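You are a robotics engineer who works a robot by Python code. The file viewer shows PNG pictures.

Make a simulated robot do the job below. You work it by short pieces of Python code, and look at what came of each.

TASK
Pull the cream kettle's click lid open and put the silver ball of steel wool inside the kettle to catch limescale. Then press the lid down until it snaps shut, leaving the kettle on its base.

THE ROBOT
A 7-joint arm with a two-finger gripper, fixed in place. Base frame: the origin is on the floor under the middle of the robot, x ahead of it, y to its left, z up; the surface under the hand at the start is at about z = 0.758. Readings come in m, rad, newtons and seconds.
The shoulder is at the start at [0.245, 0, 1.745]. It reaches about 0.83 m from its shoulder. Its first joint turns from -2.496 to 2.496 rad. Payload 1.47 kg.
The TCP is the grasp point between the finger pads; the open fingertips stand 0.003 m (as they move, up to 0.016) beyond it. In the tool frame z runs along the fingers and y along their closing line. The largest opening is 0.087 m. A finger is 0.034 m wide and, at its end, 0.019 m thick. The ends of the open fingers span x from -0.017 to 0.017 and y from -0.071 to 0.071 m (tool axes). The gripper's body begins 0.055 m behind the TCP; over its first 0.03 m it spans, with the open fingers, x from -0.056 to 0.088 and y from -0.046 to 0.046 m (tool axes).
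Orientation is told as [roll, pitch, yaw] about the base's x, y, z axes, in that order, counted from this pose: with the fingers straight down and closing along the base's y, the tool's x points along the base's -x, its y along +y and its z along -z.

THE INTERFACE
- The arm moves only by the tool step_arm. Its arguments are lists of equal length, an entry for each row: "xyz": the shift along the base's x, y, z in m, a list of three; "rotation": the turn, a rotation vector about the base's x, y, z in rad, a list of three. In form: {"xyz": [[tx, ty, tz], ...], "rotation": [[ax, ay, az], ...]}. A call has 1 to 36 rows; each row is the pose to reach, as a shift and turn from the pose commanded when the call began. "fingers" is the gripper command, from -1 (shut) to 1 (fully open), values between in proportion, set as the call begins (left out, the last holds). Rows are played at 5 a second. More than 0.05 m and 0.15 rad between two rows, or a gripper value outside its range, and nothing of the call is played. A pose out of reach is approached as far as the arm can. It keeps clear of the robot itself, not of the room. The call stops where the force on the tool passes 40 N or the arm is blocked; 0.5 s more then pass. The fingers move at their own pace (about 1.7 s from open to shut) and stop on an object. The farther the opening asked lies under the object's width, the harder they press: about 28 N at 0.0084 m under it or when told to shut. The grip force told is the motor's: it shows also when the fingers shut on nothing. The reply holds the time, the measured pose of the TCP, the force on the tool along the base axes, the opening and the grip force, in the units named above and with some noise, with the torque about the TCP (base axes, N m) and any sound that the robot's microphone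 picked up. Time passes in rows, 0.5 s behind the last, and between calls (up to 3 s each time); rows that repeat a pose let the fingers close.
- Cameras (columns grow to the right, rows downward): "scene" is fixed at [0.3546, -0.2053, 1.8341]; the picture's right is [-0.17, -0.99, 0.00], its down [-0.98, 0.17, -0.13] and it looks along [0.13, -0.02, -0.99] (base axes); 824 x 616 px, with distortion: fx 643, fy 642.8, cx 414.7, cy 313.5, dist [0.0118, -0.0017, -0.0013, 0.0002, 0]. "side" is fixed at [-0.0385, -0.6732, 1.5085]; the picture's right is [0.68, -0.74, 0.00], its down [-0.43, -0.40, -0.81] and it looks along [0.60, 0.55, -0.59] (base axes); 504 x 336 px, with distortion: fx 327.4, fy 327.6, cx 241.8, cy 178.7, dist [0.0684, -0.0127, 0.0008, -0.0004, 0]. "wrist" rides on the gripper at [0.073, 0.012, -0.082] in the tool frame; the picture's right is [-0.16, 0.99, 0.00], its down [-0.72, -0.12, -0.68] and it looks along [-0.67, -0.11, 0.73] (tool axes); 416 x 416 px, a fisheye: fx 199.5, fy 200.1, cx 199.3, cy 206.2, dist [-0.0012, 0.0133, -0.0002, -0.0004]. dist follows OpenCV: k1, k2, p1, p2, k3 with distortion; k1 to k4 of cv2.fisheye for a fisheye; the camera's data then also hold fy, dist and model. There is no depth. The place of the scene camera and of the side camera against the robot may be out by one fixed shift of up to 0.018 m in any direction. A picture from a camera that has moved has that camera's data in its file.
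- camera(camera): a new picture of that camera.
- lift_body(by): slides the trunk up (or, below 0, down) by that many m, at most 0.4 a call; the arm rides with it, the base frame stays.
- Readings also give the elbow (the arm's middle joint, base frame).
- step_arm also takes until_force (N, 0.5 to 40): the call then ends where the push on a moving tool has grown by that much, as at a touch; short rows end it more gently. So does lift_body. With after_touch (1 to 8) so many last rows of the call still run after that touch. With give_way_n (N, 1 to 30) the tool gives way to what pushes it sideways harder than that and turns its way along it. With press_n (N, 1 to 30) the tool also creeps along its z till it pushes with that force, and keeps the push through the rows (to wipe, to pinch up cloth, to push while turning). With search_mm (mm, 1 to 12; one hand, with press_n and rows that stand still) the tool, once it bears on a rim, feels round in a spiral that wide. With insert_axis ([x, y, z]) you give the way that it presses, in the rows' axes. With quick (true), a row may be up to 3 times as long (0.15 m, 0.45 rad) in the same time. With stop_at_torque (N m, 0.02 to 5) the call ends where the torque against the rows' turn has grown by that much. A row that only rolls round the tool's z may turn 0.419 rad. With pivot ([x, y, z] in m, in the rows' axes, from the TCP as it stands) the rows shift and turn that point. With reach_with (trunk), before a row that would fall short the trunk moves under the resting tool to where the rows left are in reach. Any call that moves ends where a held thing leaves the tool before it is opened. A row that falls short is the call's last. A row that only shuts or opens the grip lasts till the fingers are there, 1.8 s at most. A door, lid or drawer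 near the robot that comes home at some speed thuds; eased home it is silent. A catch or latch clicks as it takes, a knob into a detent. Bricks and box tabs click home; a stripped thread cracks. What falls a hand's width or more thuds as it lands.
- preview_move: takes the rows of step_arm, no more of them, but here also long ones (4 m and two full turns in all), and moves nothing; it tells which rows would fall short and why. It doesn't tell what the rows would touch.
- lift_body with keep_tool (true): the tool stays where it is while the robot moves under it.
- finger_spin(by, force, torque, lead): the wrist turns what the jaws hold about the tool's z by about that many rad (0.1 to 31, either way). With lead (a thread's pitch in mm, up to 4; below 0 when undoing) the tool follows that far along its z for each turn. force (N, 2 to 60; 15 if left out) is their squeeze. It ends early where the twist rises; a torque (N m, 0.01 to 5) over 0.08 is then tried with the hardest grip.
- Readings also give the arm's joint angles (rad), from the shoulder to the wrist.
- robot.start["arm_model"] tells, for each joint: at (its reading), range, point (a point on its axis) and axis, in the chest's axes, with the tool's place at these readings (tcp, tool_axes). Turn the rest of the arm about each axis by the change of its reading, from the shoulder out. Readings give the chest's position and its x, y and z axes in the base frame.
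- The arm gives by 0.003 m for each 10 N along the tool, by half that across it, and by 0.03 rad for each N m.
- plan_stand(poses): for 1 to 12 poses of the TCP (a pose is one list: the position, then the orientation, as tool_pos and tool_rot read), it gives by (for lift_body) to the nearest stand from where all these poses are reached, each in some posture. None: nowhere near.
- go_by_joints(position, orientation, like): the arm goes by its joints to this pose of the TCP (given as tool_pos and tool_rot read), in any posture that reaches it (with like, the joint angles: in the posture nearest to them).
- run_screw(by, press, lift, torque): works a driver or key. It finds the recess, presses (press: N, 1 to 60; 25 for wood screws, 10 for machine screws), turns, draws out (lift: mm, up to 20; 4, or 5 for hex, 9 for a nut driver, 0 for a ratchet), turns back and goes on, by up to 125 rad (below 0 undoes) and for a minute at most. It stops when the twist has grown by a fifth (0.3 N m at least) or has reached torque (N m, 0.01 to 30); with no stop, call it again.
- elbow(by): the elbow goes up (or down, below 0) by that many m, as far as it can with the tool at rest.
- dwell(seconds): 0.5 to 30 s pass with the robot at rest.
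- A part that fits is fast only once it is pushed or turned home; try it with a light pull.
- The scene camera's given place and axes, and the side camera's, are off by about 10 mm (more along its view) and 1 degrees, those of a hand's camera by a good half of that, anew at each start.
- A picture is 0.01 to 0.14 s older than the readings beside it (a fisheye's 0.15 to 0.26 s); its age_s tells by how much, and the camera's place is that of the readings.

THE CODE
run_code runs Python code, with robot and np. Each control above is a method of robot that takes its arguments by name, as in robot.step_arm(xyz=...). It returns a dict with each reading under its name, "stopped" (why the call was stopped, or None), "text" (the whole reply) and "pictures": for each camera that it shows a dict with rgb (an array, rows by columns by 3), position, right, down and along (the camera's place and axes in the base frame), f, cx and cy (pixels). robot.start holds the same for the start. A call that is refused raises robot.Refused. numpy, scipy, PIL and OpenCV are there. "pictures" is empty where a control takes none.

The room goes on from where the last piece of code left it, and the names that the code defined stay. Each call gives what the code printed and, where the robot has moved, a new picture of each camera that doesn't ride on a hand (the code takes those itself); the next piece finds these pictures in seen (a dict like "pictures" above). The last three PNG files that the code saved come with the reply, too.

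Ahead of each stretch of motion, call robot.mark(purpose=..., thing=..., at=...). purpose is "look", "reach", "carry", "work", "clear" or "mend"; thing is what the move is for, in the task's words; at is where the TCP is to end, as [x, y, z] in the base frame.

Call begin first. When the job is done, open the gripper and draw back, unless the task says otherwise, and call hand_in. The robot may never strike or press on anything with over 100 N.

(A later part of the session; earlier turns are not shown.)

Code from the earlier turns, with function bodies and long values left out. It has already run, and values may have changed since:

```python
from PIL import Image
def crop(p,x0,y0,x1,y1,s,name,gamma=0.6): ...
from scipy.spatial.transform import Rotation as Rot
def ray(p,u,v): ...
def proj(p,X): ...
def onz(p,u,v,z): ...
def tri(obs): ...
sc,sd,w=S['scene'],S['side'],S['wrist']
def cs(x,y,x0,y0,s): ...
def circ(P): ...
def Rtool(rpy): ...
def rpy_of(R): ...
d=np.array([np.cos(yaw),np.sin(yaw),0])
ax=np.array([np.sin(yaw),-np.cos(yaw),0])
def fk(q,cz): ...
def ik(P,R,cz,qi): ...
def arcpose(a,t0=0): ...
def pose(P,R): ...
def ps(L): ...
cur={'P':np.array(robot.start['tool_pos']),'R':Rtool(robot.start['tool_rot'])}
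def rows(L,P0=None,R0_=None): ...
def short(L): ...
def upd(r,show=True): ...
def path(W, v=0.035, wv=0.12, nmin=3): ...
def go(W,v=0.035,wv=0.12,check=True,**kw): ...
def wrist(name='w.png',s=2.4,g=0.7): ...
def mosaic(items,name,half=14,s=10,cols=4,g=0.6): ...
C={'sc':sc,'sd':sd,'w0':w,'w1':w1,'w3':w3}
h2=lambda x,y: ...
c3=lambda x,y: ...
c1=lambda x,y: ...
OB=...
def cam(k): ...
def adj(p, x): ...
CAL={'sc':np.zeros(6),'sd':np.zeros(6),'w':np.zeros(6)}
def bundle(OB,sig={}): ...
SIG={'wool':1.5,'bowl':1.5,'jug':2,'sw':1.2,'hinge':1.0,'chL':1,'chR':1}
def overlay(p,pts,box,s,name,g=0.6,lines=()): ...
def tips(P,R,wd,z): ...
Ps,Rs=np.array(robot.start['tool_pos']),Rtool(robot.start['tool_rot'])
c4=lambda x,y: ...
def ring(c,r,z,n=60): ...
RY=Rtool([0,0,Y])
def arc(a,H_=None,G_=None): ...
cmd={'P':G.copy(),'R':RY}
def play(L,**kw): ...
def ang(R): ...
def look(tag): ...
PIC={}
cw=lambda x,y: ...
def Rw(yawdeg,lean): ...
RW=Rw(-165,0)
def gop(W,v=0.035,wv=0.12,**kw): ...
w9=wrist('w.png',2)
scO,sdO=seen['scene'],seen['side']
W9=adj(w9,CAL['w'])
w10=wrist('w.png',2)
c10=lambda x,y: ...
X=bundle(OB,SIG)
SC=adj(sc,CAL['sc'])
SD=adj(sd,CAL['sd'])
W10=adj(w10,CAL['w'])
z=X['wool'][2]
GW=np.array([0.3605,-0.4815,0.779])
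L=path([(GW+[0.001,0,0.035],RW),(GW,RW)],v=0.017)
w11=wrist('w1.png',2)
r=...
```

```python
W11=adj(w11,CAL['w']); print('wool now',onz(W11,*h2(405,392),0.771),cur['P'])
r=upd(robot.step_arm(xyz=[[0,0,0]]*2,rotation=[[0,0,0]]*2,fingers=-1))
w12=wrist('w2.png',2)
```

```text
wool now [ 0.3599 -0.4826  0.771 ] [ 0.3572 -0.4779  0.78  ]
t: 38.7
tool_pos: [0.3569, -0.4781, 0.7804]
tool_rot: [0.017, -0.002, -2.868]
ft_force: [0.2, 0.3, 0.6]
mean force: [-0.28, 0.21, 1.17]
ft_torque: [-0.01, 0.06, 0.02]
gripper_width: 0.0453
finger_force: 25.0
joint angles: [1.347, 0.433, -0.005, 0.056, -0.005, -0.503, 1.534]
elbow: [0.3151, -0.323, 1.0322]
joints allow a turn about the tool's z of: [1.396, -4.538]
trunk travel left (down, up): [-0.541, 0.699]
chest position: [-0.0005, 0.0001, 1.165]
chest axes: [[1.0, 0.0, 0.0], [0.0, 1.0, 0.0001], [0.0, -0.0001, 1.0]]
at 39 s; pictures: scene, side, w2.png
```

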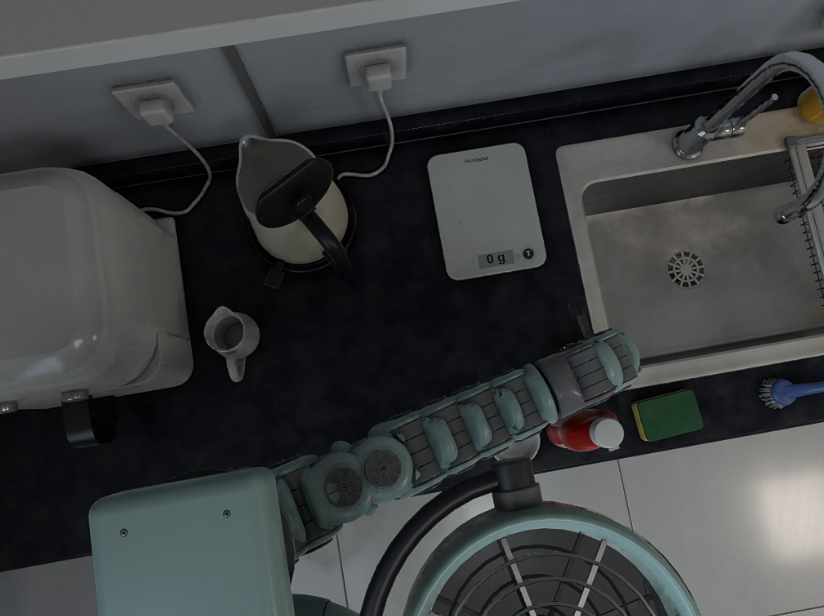

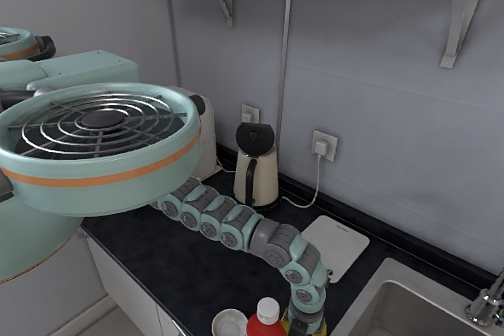

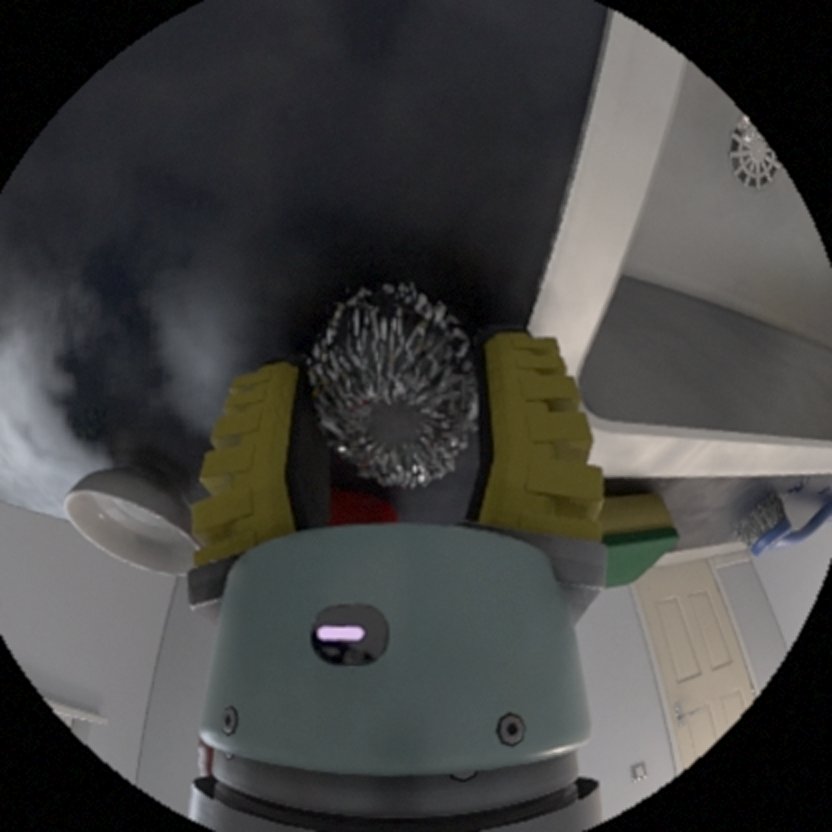

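```python
robot.mark(purpose='carry',thing="ball of steel wool",at=[0.686,-0.066,0.992])
r=upd(robot.lift_body(by=0.24))
w13=wrist('w.png',2)
SCO=adj(scO,CAL['sc']); SDO=adj(sdO,CAL['sd'])
a=overlay(SCO,[],(230,125,350,245),5,None); b=overlay(adj(seen['side'],CAL['sd']),[],(225,110,285,170),10,None)
Image.fromarray(np.hstack([a,b])).save('a.png')
def box(P,R,x0,x1,y0,y1,z0,z1):
    f=lambda z:[P+R@np.array([x,y,z]) for x,y in [(x0,y0),(x1,y0),(x1,y1),(x0,y1),(x0,y0)]]
    return [f(z0),f(z1)]
a=overlay(adj(sd,CAL['sd']),[Ps],(135,30,225,120),6.5,None,lines=box(Ps,Rs,-0.056,-0.04,-0.016,0.016,-0.07,-0.105))
b=overlay(adj(sdO,CAL['sd']),[],(275,180,375,280),5.85,None,lines=box(np.array([0.3673,-0.4789,1.0601]),Rtool([0.011,0.002,-2.868]),-0.056,-0.04,-0.016,0.016,-0.07,-0.105))
Image.fromarray(np.hstack([a[:585],b[:585]])).save('b.png')
```

```text
t: 42.0
tool_pos: [0.3577, -0.4778, 1.0195]
tool_rot: [0.015, -0.005, -2.869]
ft_force: [-0.2, 0.5, 0.5]
ft_torque: [0.04, 0.01, -0.01]
gripper_width: 0.0361
finger_force: 27.3
joint angles: [1.344, 0.435, -0.003, 0.054, -0.003, -0.503, 1.532]
elbow: [0.3207, -0.3198, 1.2718]
trunk travel left (down, up): [-0.781, 0.459]
chest position: [-0.0008, -0.0, 1.4036]
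chest axes: [[1.0, 0.0, 0.0], [0.0, 1.0, 0.0], [0.0, 0.0, 1.0]]
at 42 s; pictures: scene, side, w.png, a.png, b.png
```

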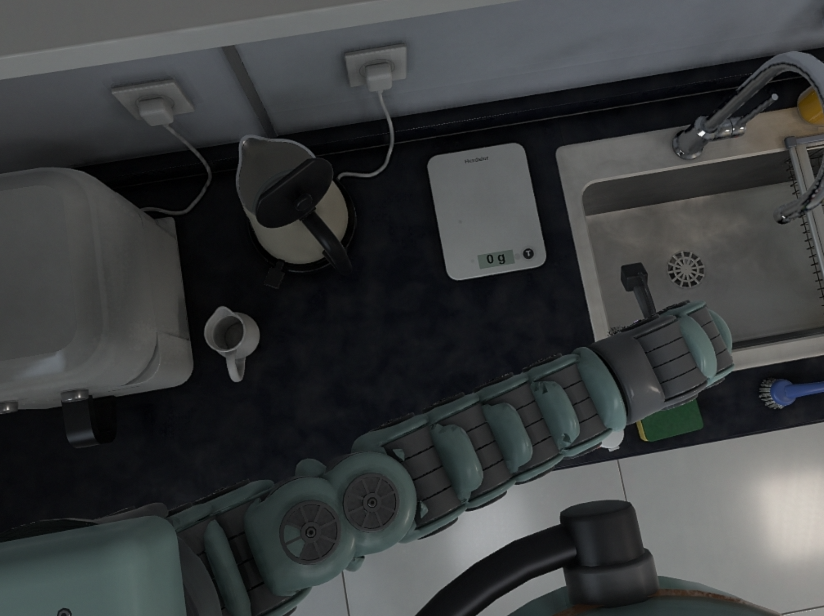

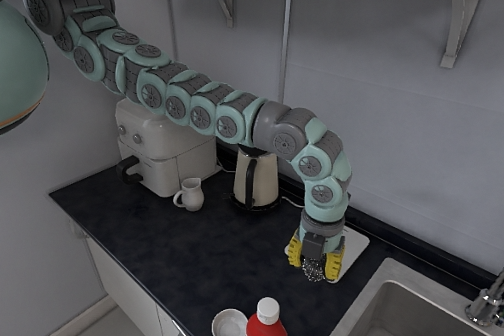

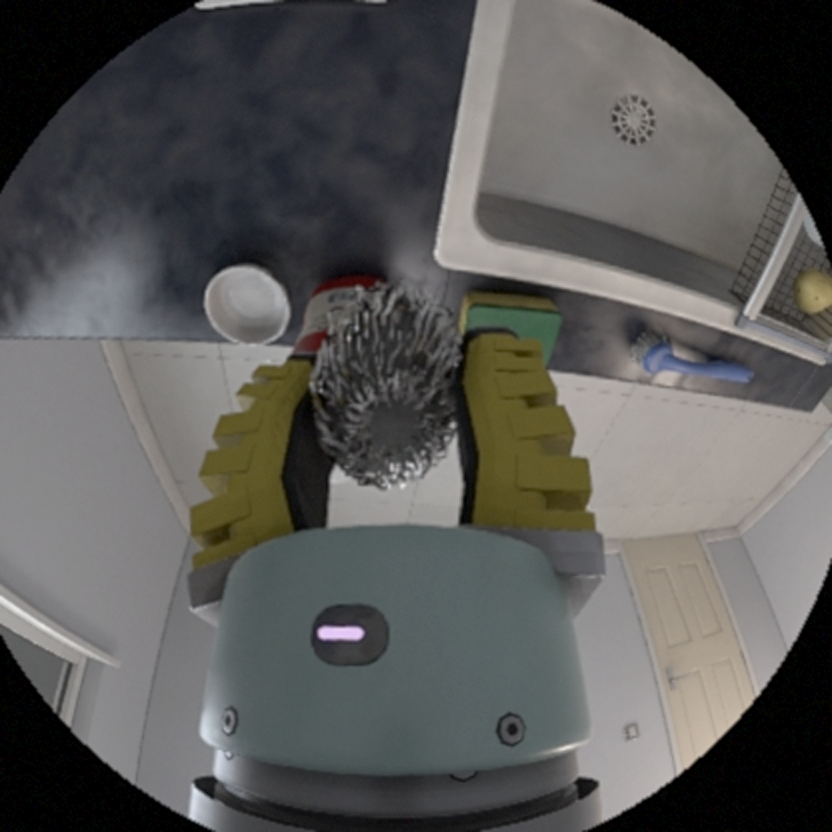

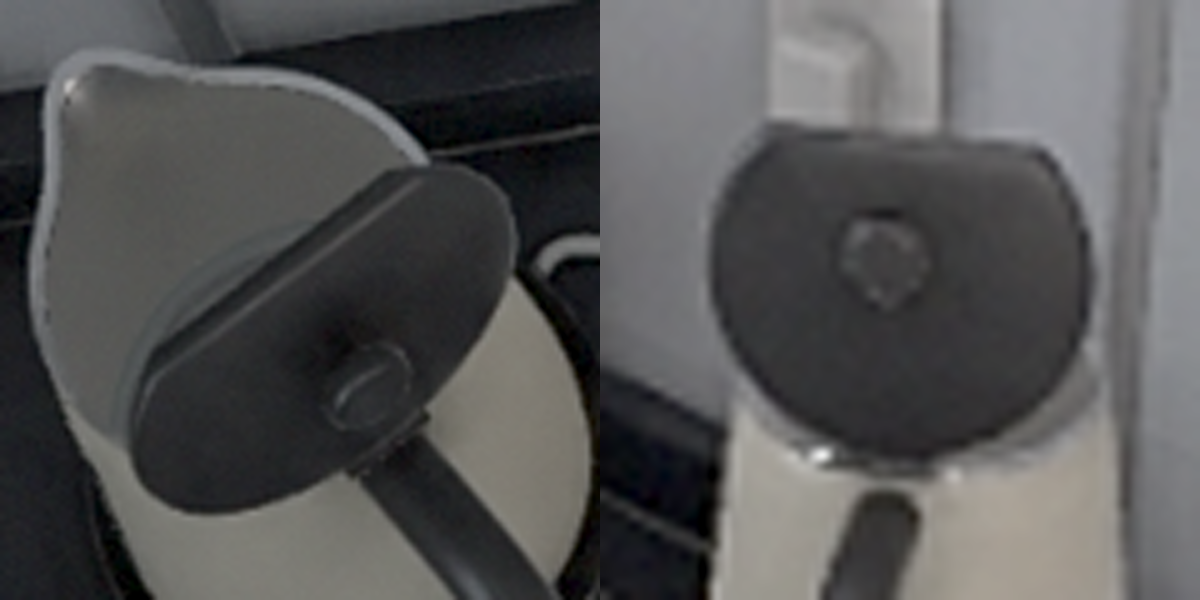

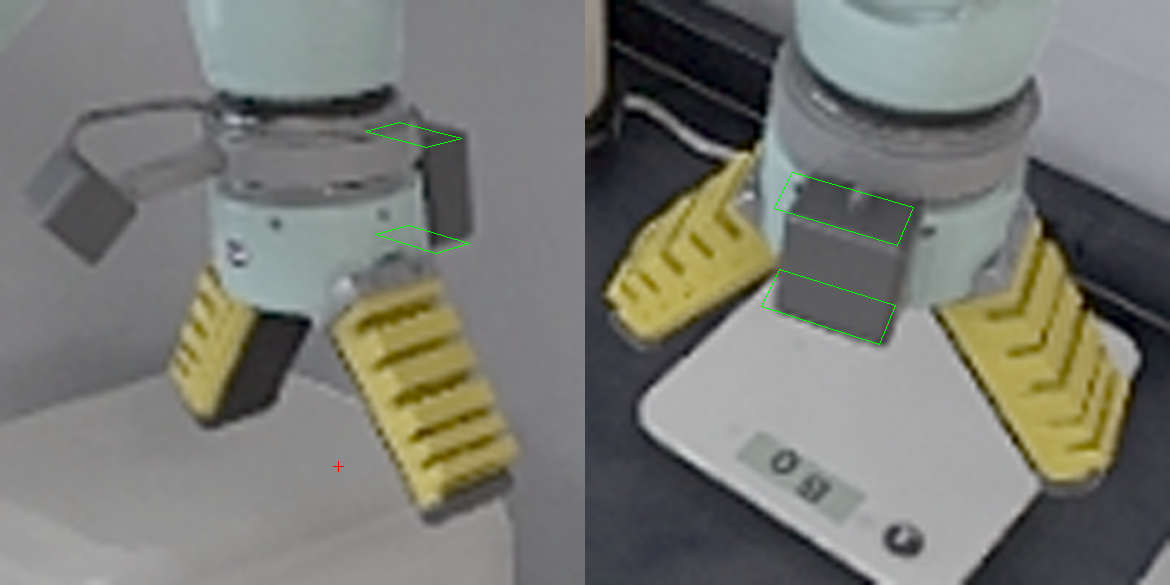

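```python
SDL=adj(seen['side'],CAL['sd'])
H=np.array([0.6243,-0.1021,0.971])
def sz(P): v=P-H; return np.array([v@d,v@ax,P[2]]).round(4)
co=lambda x,y: cs(x,y,230,125,5); so=lambda x,y: cs(x-600,y,225,110,10)
for n,a,b in [('L',(147,360),(770,125)),('R',(392,170),(1042,148)),('knob',(365,392),(886,263))]:
    P,e=tri([(SCO,*co(*a)),(SDL,*so(*b))]); print(n,P,e,sz(P))
print('closed',sz(X['knob']),sz(X['chL']),sz(X['chR']))
rim=[(47,310),(50,250),(62,190),(62,110),(105,65),(180,82),(260,88),(330,108),(390,145)]
print(np.array([sz(onz(SCO,*co(*p),0.969)) for p in rim]))
def Rlean(l): return Rot.from_rotvec(-ax*np.radians(l)).as_matrix()@RY
for lean in (0,5,8,10):
    PD=H+d*0.072; PD[2]=0.991; R=Rlean(lean)
    print(lean,'box',sz(PD+R@[-0.056,0,-0.069]),'cam',PD+R@[0.09,0.027,-0.09],PD+R@[0.09,-0.003,-0.09])
    over=H+d*0.072; over[2]=1.115
    W=[(np.array([0.53,-0.33,1.10]),Rtool([0,0,np.radians(-158)])),(over+ax*0.06-d*0.01,RY),(over+[0,0,-0.012],RY),(PD-R[:,2]*0.05,R),(PD,R)]
    print(short(W)[:260])
```

```text
L [ 0.6196 -0.0592  1.0767] [0.0007, 0.0007] [ 0.0174 -0.0395  1.0767]
R [ 0.6592 -0.1266  1.0761] [0.0022, 0.0022] [0.018  0.0387 1.0761]
knob [ 0.6132 -0.108   1.0505] [0.0012, 0.0012] [-0.0126 -0.0004  1.0505]
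closed [0.0752 0.0002 0.9977] [ 0.1052 -0.0396  0.9728] [0.1051 0.0403 0.972 ]
[[ 0.0901 -0.048   0.969 ]
 [ 0.1032 -0.0367  0.969 ]
 [ 0.1147 -0.0235  0.969 ]
 [ 0.133  -0.0091  0.969 ]
 [ 0.1357  0.0082  0.969 ]
 [ 0.1184  0.0211  0.969 ]
 [ 0.1028  0.0372  0.969 ]
 [ 0.0858  0.0485  0.969 ]
 [ 0.0667  0.0545  0.969 ]]
0 box [ 0.016 -0.     1.06 ] cam [ 0.7781 -0.0445  1.081 ] [ 0.7631 -0.0185  1.081 ]
ok
5 box [ 0.0222 -0.      1.0646] cam [ 0.7846 -0.0407  1.0728] [ 0.7696 -0.0148  1.0728]
ok
8 box [ 0.0261 -0.      1.0671] cam [ 0.7882 -0.0387  1.0676] [ 0.7732 -0.0127  1.0676]
ok
10 box [ 0.0288 -0.      1.0687] cam [ 0.7904 -0.0374  1.064 ] [ 0.7754 -0.0114  1.064 ]
ok
at 42 s; pictures: scene, side
```

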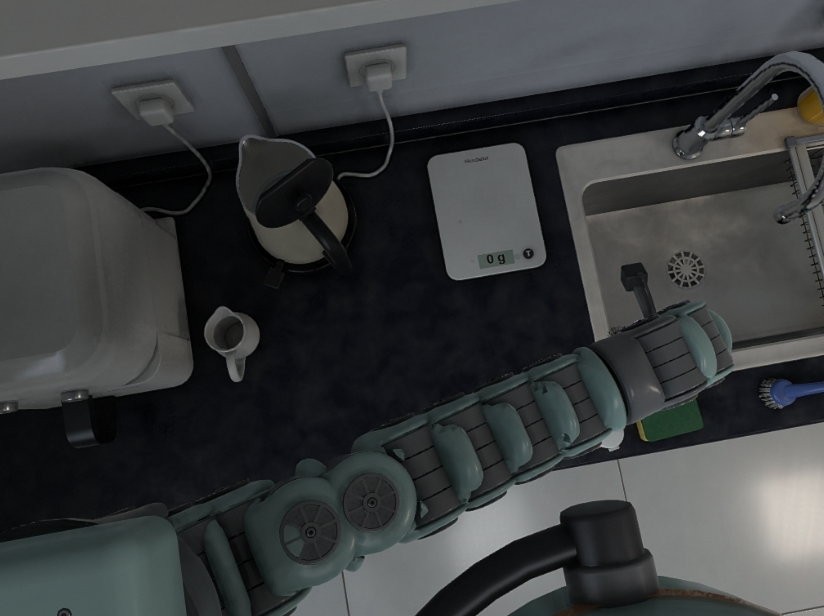

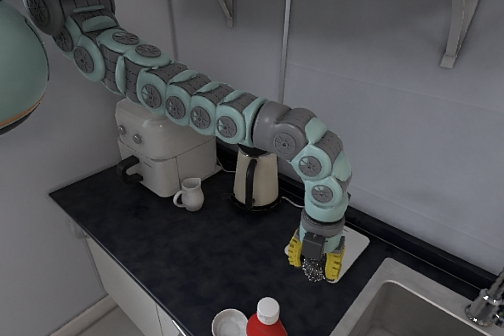

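```python
for uv in [(470,0),(500,0)]:
    o,dd=ray(SD,*uv); print('shelf is above',o+dd*(0.82-o[0])/dd[0])
def at(s,l,z): P=H+d*s+ax*l; P[2]=z; return P
RD=Rlean(8); PD=at(0.0715,0,0.991)
PRE=at(0.074,0,1.045); RPRE=Rlean(3)
W=[(np.array([0.52,-0.36,1.06]),Rtool([0,0,np.radians(-160)])),(np.array([0.66,-0.22,1.09]),Rtool([0,0,np.radians(-153)])),(np.array([0.697,-0.13,1.09]),RY),(at(0.073,0.005,1.075),RY),(PRE,RPRE)]
cmd['P'],cmd['R']=cur['P'].copy(),cur['R'].copy()
L=path(W,v=0.03); print(len(L),short(L+[(PD,RD)]))
r=gop(W,v=0.03)
look('pre')
```

```text
shelf is above [ 0.82   -0.4852  1.3977]
shelf is above [ 0.82   -0.5329  1.4003]
22 ok
t: 46.9
tool_pos: [0.6872, -0.0647, 1.0469]
tool_rot: [-0.003, -0.05, -2.619]
ft_force: [0.1, 0.2, -0.1]
ft_torque: [-0.02, 0.01, 0.0]
gripper_width: 0.0361
finger_force: 27.2
joint angles: [0.869, 0.44, -0.487, 0.033, -0.225, -0.536, 2.712]
elbow: [0.5382, -0.0749, 1.2943]
joints allow a turn about the tool's z of: [0.524, -5.76]
trunk travel left (down, up): [-0.781, 0.459]
chest position: [-0.0004, 0.0001, 1.408]
chest axes: [[1.0, 0.0, 0.0], [0.0, 1.0, -0.0001], [0.0, 0.0001, 1.0]]
at 47 s; pictures: scene, side, w.png, b.png, c.png
```

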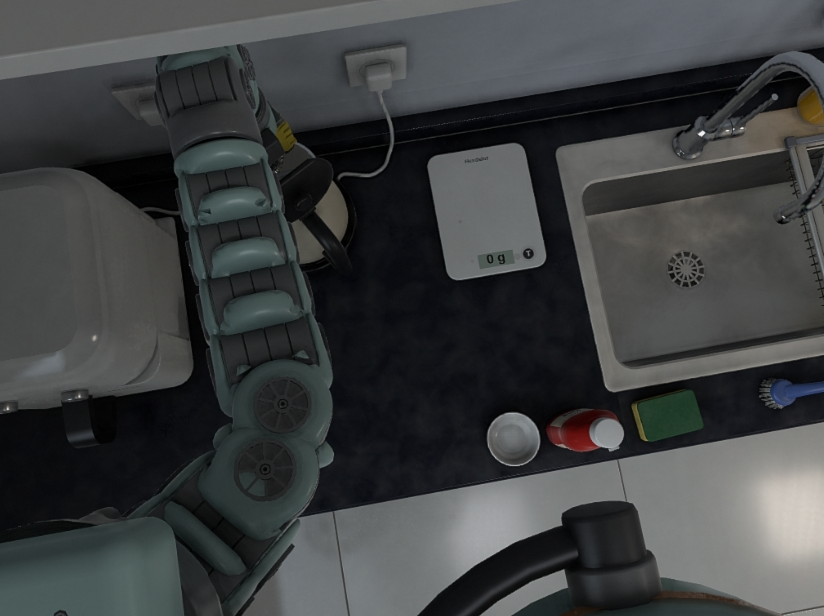

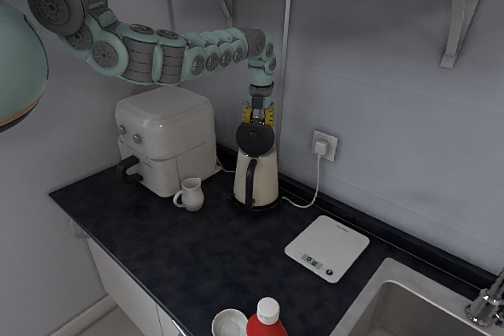

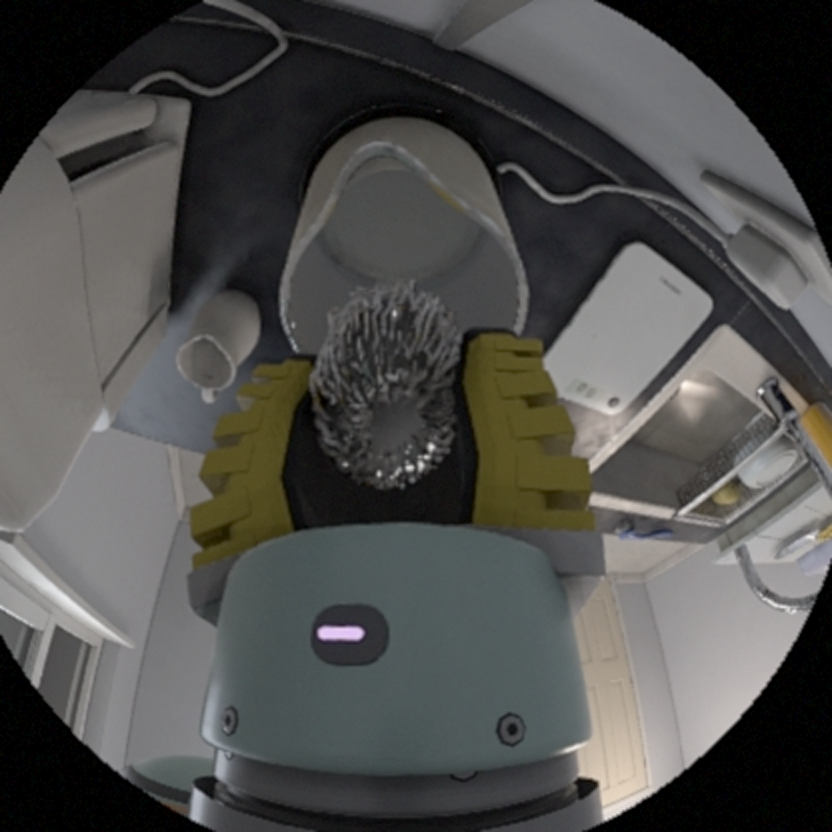

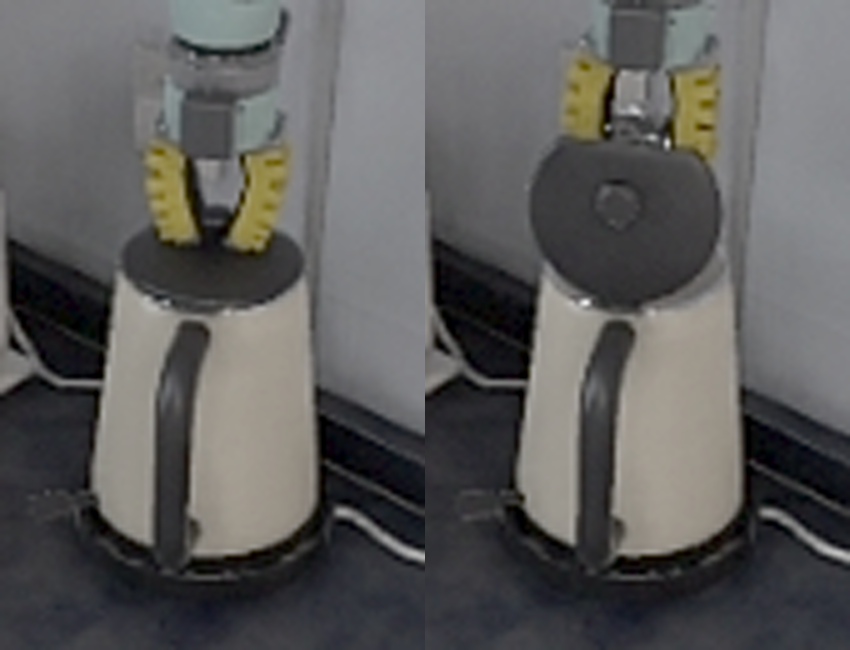

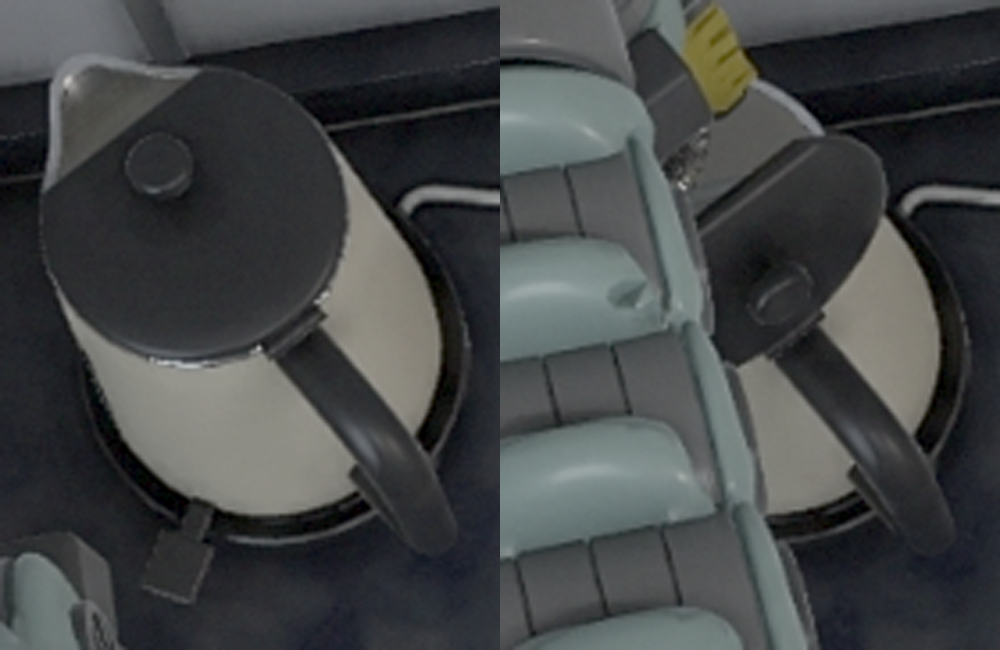

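```python
Wp=adj(PIC['pre'][0],CAL['w'])
P=np.array([onz(Wp,*h2(*p),0.969) for p in [(297,345),(288,325),(284,300),(288,272),(519,325),(524,300),(520,270),(508,246)]])
c,rr=circ(P); print(c,rr,sz(np.r_[c,0.969]),'spout',sz(onz(Wp,*h2(381,148),0.969)))
assert abs(sz(np.r_[c,0.969])[1])<0.004
robot.mark(purpose='carry',thing="ball of steel wool",at=PD.tolist())
r=gop([(at(0.0745,0,1.018),Rlean(7)),(PD,RD)],v=0.012,until_force=4)
look('drop'); print(sz(cur['P']))
```

```text
[ 0.6781 -0.073 ] 0.05795864297958805 [0.0612 0.0017 0.969 ] spout [0.1391 0.0041 0.969 ]
t: 50.4
tool_pos: [0.6864, -0.0649, 0.9908]
tool_rot: [-0.001, -0.134, -2.621]
ft_force: [1.2, 0.0, -0.6]
ft_torque: [0.0, -0.04, 0.02]
gripper_width: 0.0361
finger_force: 27.1
joint angles: [0.483, 0.426, -0.246, 0.016, -0.204, -0.497, 2.646]
elbow: [0.5604, -0.053, 1.2642]
joints allow a turn about the tool's z of: [0.349, -5.585]
trunk travel left (down, up): [-0.781, 0.459]
chest position: [-0.0004, 0.0001, 1.408]
chest axes: [[1.0, 0.0001, -0.0001], [-0.0001, 1.0, 0.0], [0.0001, 0.0, 1.0]]
[ 0.0724 -0.0012  0.9908]
at 50 s; pictures: scene, side, w.png, b.png, c.png
```

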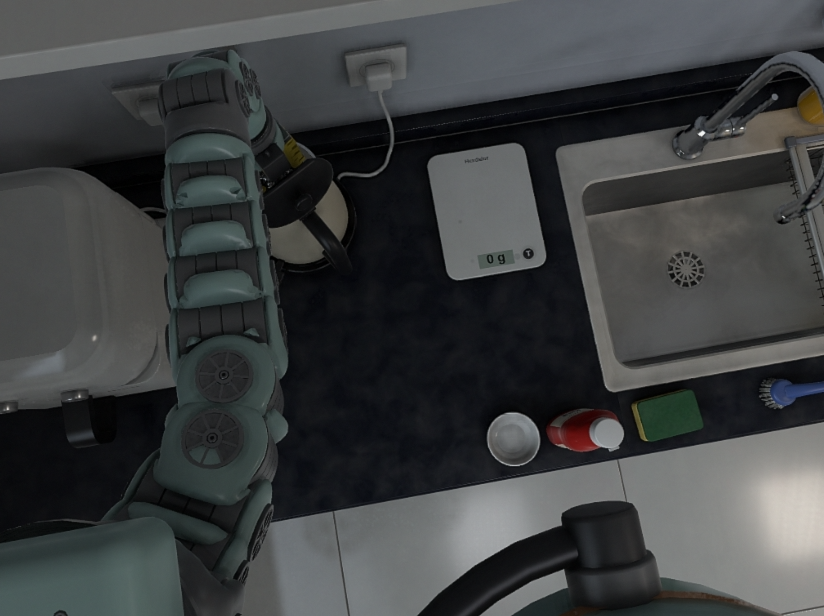

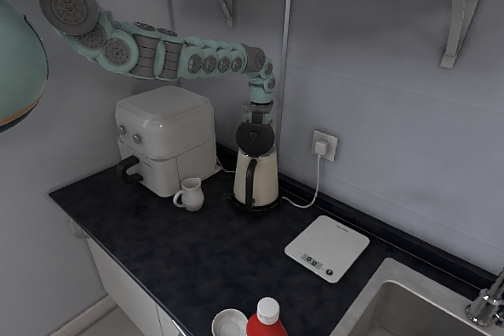

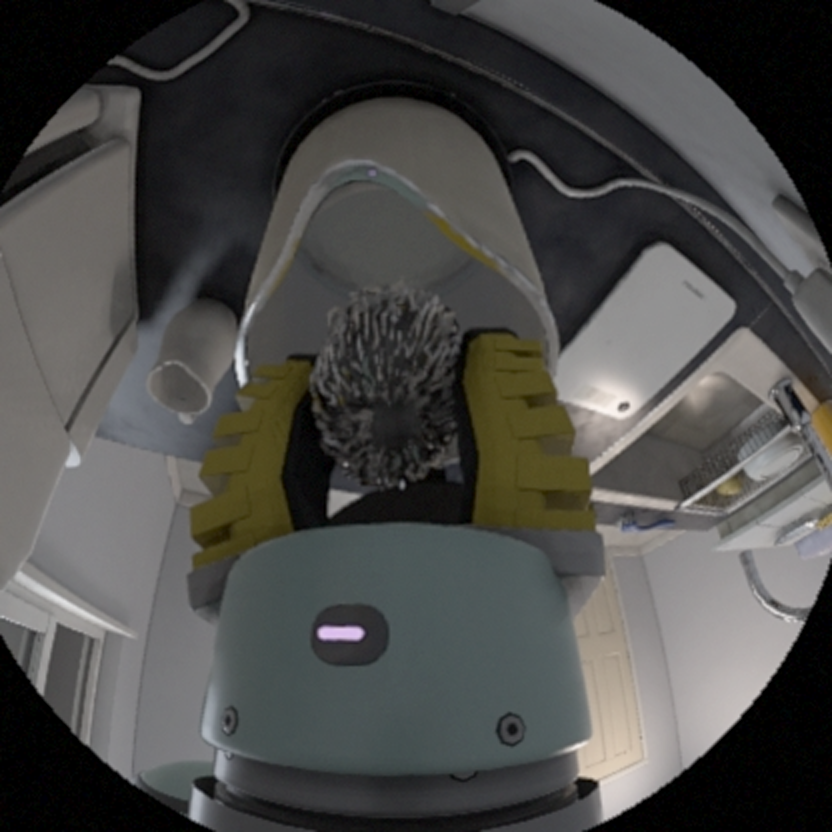

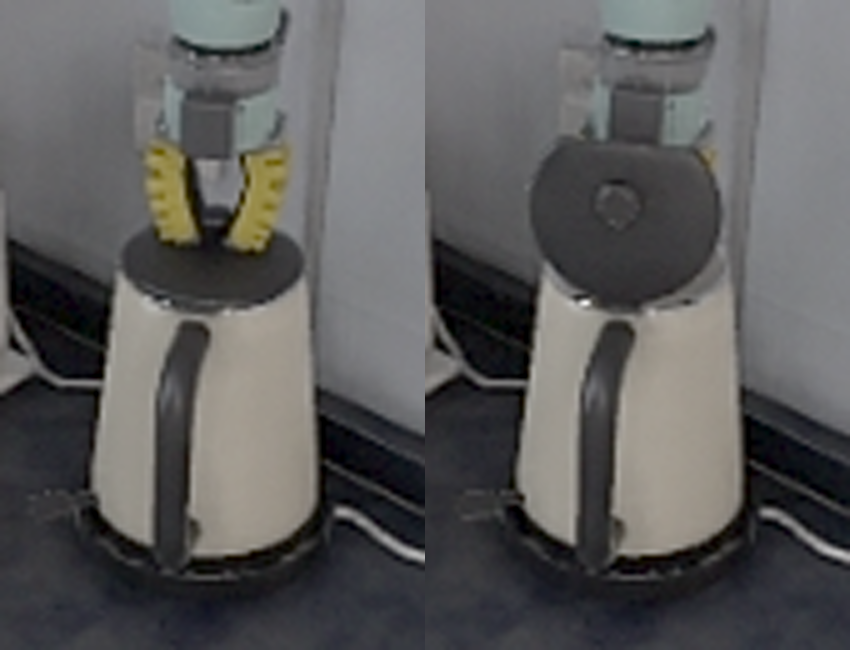

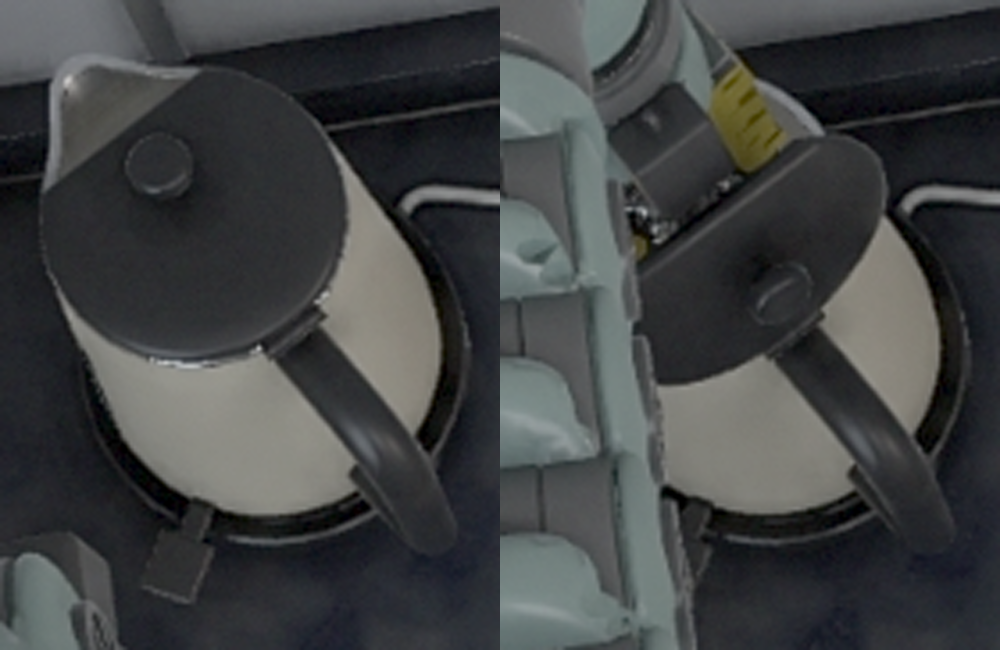

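```python
robot.mark(purpose='clear',thing="ball of steel wool",at=PD.tolist())
r=play([(PD,RD)]*4,fingers=0.65)
look('dropped')
crop(PIC['dropped'][0],110,50,300,260,5,'a.png',0.55)
```

```text
t: 51.7
tool_pos: [0.6858, -0.0676, 0.9908]
tool_rot: [-0.001, -0.134, -2.622]
ft_force: [0.1, -0.8, 0.2]
mean force: [0.04, 0.08, -0.16]
ft_torque: [-0.01, 0.0, -0.03]
gripper_width: 0.0728
finger_force: 2.6
joint angles: [0.494, 0.426, -0.251, 0.016, -0.206, -0.499, 2.648]
elbow: [0.5602, -0.0555, 1.2651]
joints allow a turn about the tool's z of: [0.349, -5.585]
trunk travel left (down, up): [-0.781, 0.459]
chest position: [-0.0004, 0.0001, 1.408]
chest axes: [[1.0, 0.0, 0.0], [0.0, 1.0, 0.0], [0.0, 0.0, 1.0]]
at 52 s; pictures: scene, side, b.png, c.png, a.png
```

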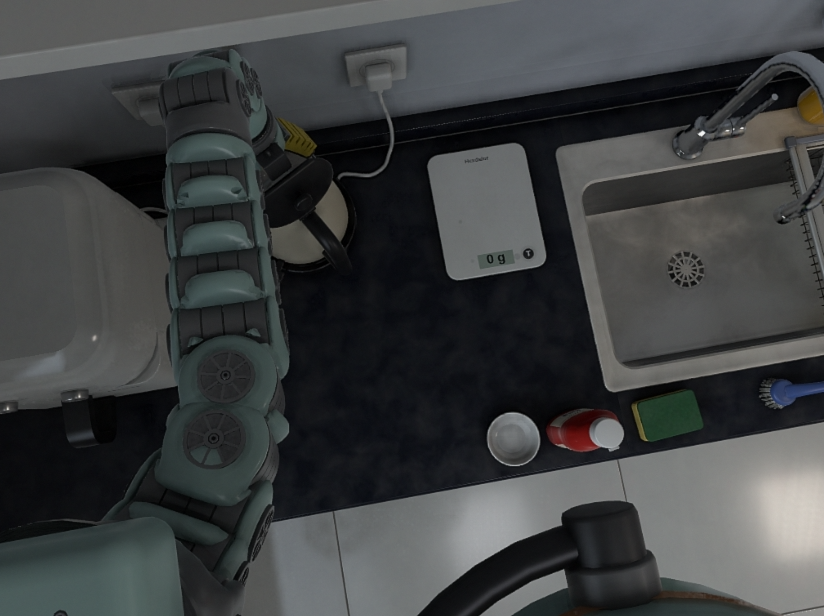

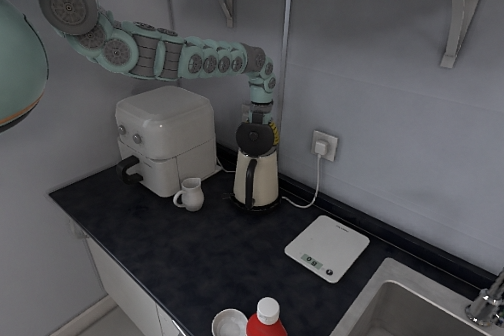

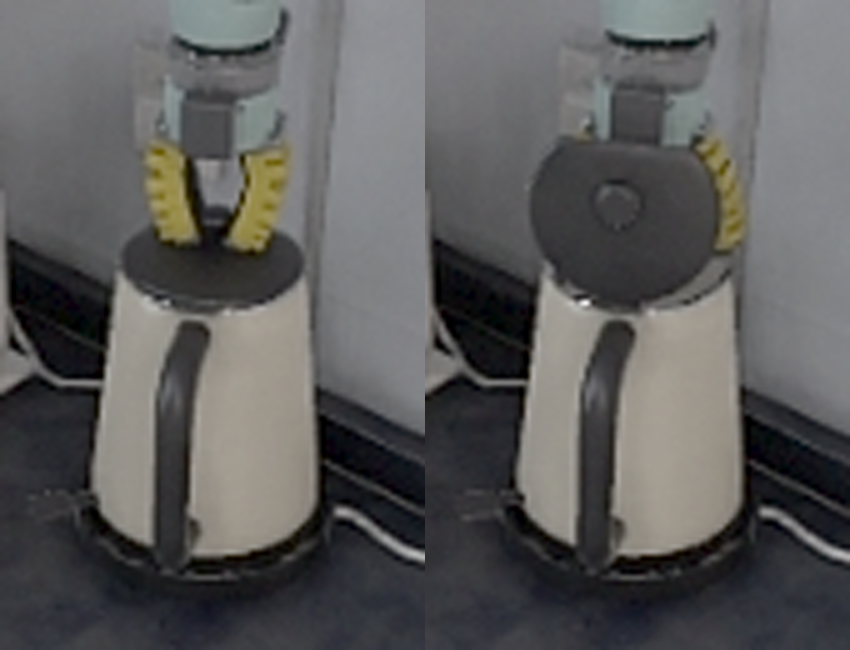

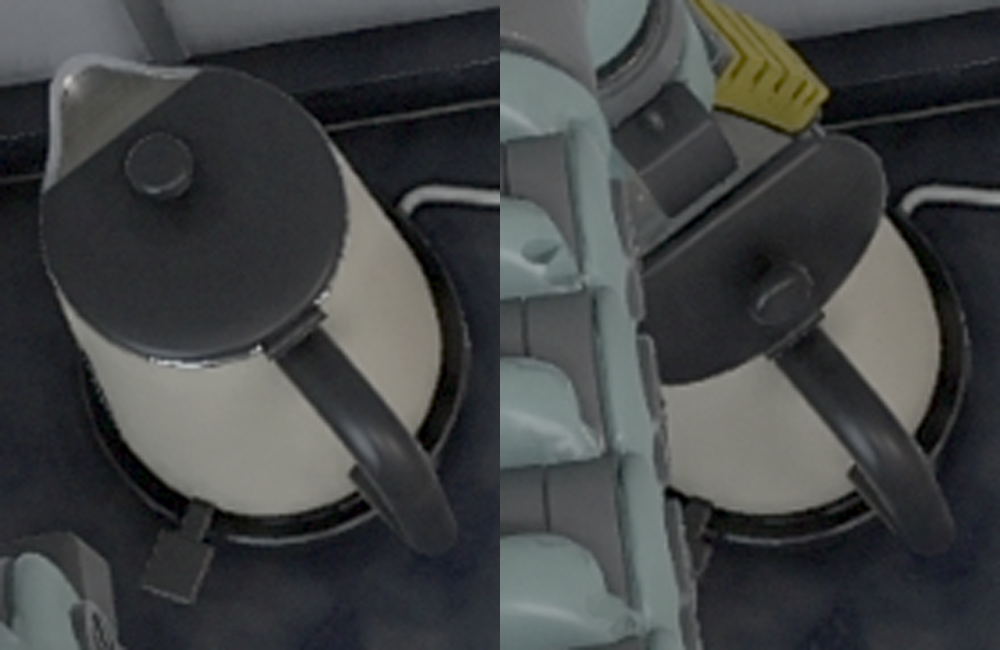

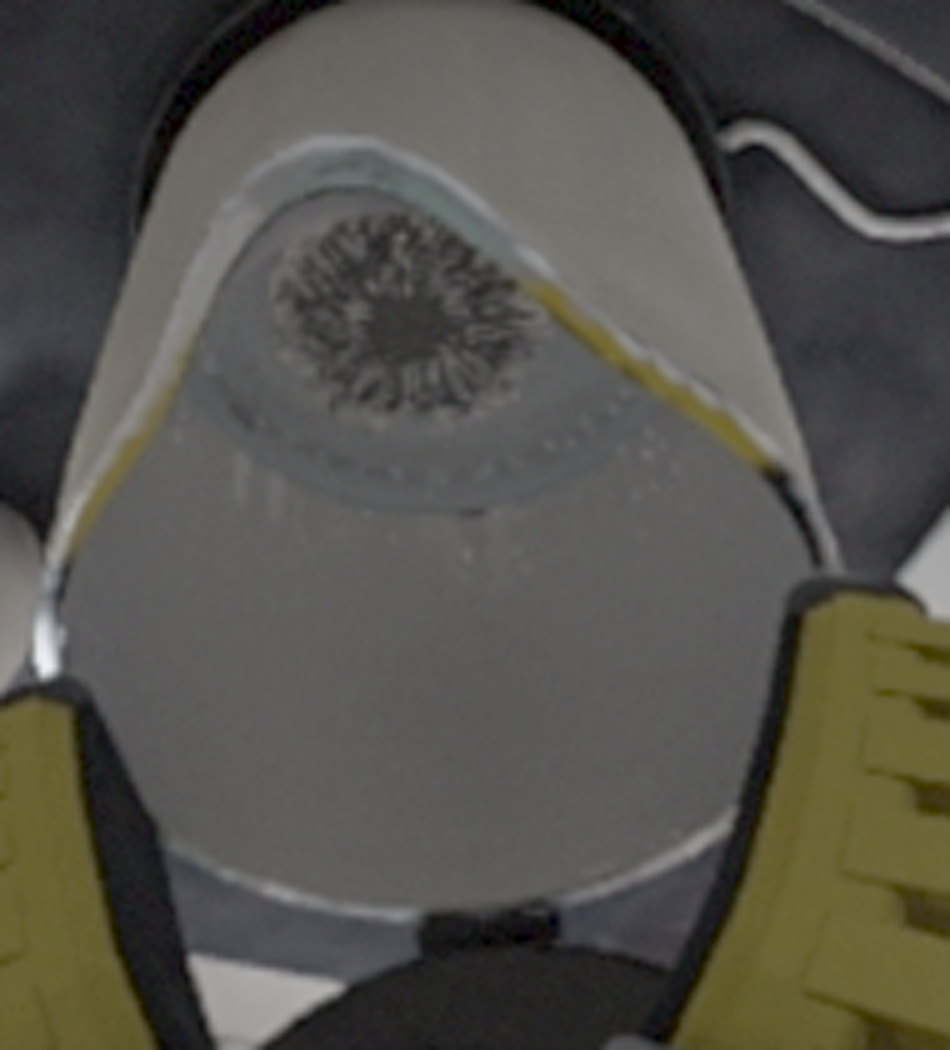

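```python
G0=np.array([0.6885,-0.065,0.998]); print(sz(G0),sz(arc(79.5)[0]))
def Rp(a): return Rot.from_rotvec(ax*np.radians(a)).as_matrix()@RY
PK,RK=arc(79.5)
W=[(at(0.077,0,1.035),Rp(-5)),(at(0.062,0,1.09),Rp(10)),(at(0.012,0,1.115),Rp(35)),(at(-0.038,0,1.098),Rp(60)),(at(-0.05,0,1.062),Rp(76)),(PK-RK[:,2]*0.018,RK),(PK-RK[:,2]*0.006,RK)]
L=path(W,v=0.022,wv=0.10); print(len(L),short(L))
print(short(W+[arc(a) for a in (79.5,70,60,50,40,30,20,10,0,-3)]))
# clearance of fingers and box to the lid and knob, in the plane of the swing
lid=np.array([[r_*np.cos(np.radians(79.5))-t*np.sin(np.radians(79.5)),0.971+r_*np.sin(np.radians(79.5))+t*np.cos(np.radians(79.5))] for r_ in np.linspace(0,0.107,30) for t in (-0.001,0.007)])
for P,R in L:
    pts_=[P+R@np.array([x,0,z]) for x in (-0.017,0.017) for z in np.linspace(-0.055,0.015,12)]+[P+R@np.array([-0.056,0,z]) for z in (-0.069,-0.085,-0.1)]+[P+R@np.array([-0.035,0,-0.055])]
    q=np.array([sz(p)[[0,2]] for p in pts_]); print(sz(P),round(ang(R),1),np.linalg.norm(q[:,None]-lid[None],axis=2).min().round(4))
```

```text
[ 0.0741 -0.      0.998 ] [-0.013  -0.      1.0488]
20 ok
ok
[0.0729 0.0006 0.9993] -7.2 0.0057
[0.0759 0.0002 1.0161] -6.2 0.0164
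[ 0.077  -0.      1.0368] -4.5 0.0318
[ 0.0736 -0.      1.06  ] 1.0 0.0358
[0.0667 0.     1.0814] 6.5 0.0296
[0.0592 0.     1.0933] 12.0 0.0244
[0.0495 0.     1.1015] 17.5 0.0184
[ 0.038  -0.      1.1082] 23.0 0.0141
[0.0258 0.     1.1129] 28.6 0.0151
[0.0139 0.     1.115 ] 34.1 0.0161
[ 0.0022 -0.      1.1142] 39.6 0.02
[-0.0105 -0.      1.1116] 45.1 0.027
[-0.0227 -0.      1.1074] 50.6 0.0353
[-0.0328 -0.      1.1021] 56.1 0.0384
[-0.0397 -0.      1.0958] 61.6 0.0406
[-0.0453 -0.      1.0839] 67.1 0.0409
[-0.0492 -0.      1.0695] 72.6 0.0424
[-0.0456 -0.      1.0577] 77.3 0.038
[-0.0274 -0.      1.0513] 79.5 0.0196
[-0.0189 -0.      1.0499] 79.5 0.0111
at 52 s; pictures: scene, side
```

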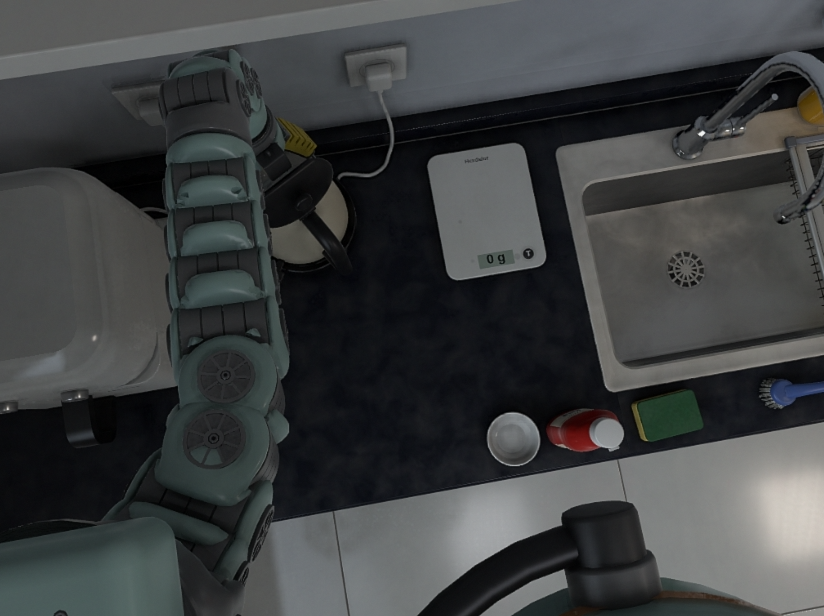

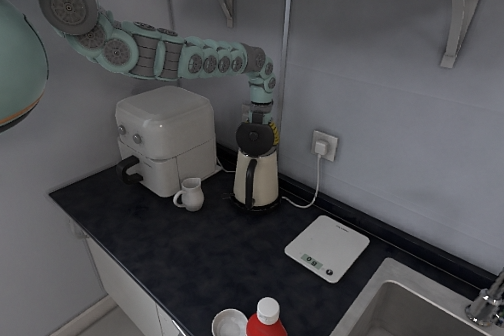

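```python
robot.mark(purpose='reach',thing="kettle's lid knob",at=PK.tolist())
W=[(at(0.077,0,1.035),Rp(-5)),(at(0.063,0,1.092),Rp(10)),(at(0.012,0,1.119),Rp(35)),(at(-0.038,0,1.10),Rp(60)),(at(-0.05,0,1.062),Rp(76)),(PK-RK[:,2]*0.018,RK),(PK-RK[:,2]*0.006,RK)]
L=path(W,v=0.02,wv=0.09); L=L+[L[-1]]
assert short(L)=='ok'
r=play(L,fingers=0.1)
look('regrip'); print(sz(cur['P']),ang(cur['R']))
```

```text
t: 60.5
tool_pos: [0.6066, -0.1116, 1.0508]
tool_rot: [0.007, 1.391, -2.607]
ft_force: [0.4, 0.2, 0.1]
ft_torque: [0.0, 0.0, -0.03]
gripper_width: 0.0495
finger_force: 3.9
joint angles: [0.749, 0.037, 0.168, 0.367, 1.716, -0.44, 1.632]
elbow: [0.298, -0.1249, 1.0919]
joints allow a turn about the tool's z of: [1.396, -4.538]
trunk travel left (down, up): [-0.781, 0.459]
chest position: [-0.0, 0.0005, 1.406]
chest axes: [[1.0, 0.0, 0.0], [0.0, 1.0, 0.0], [0.0, 0.0, 1.0]]
[-0.0201 -0.0006  1.0508] 79.69869266178536
at 60 s; pictures: scene, side, w.png, b.png, c.png
```

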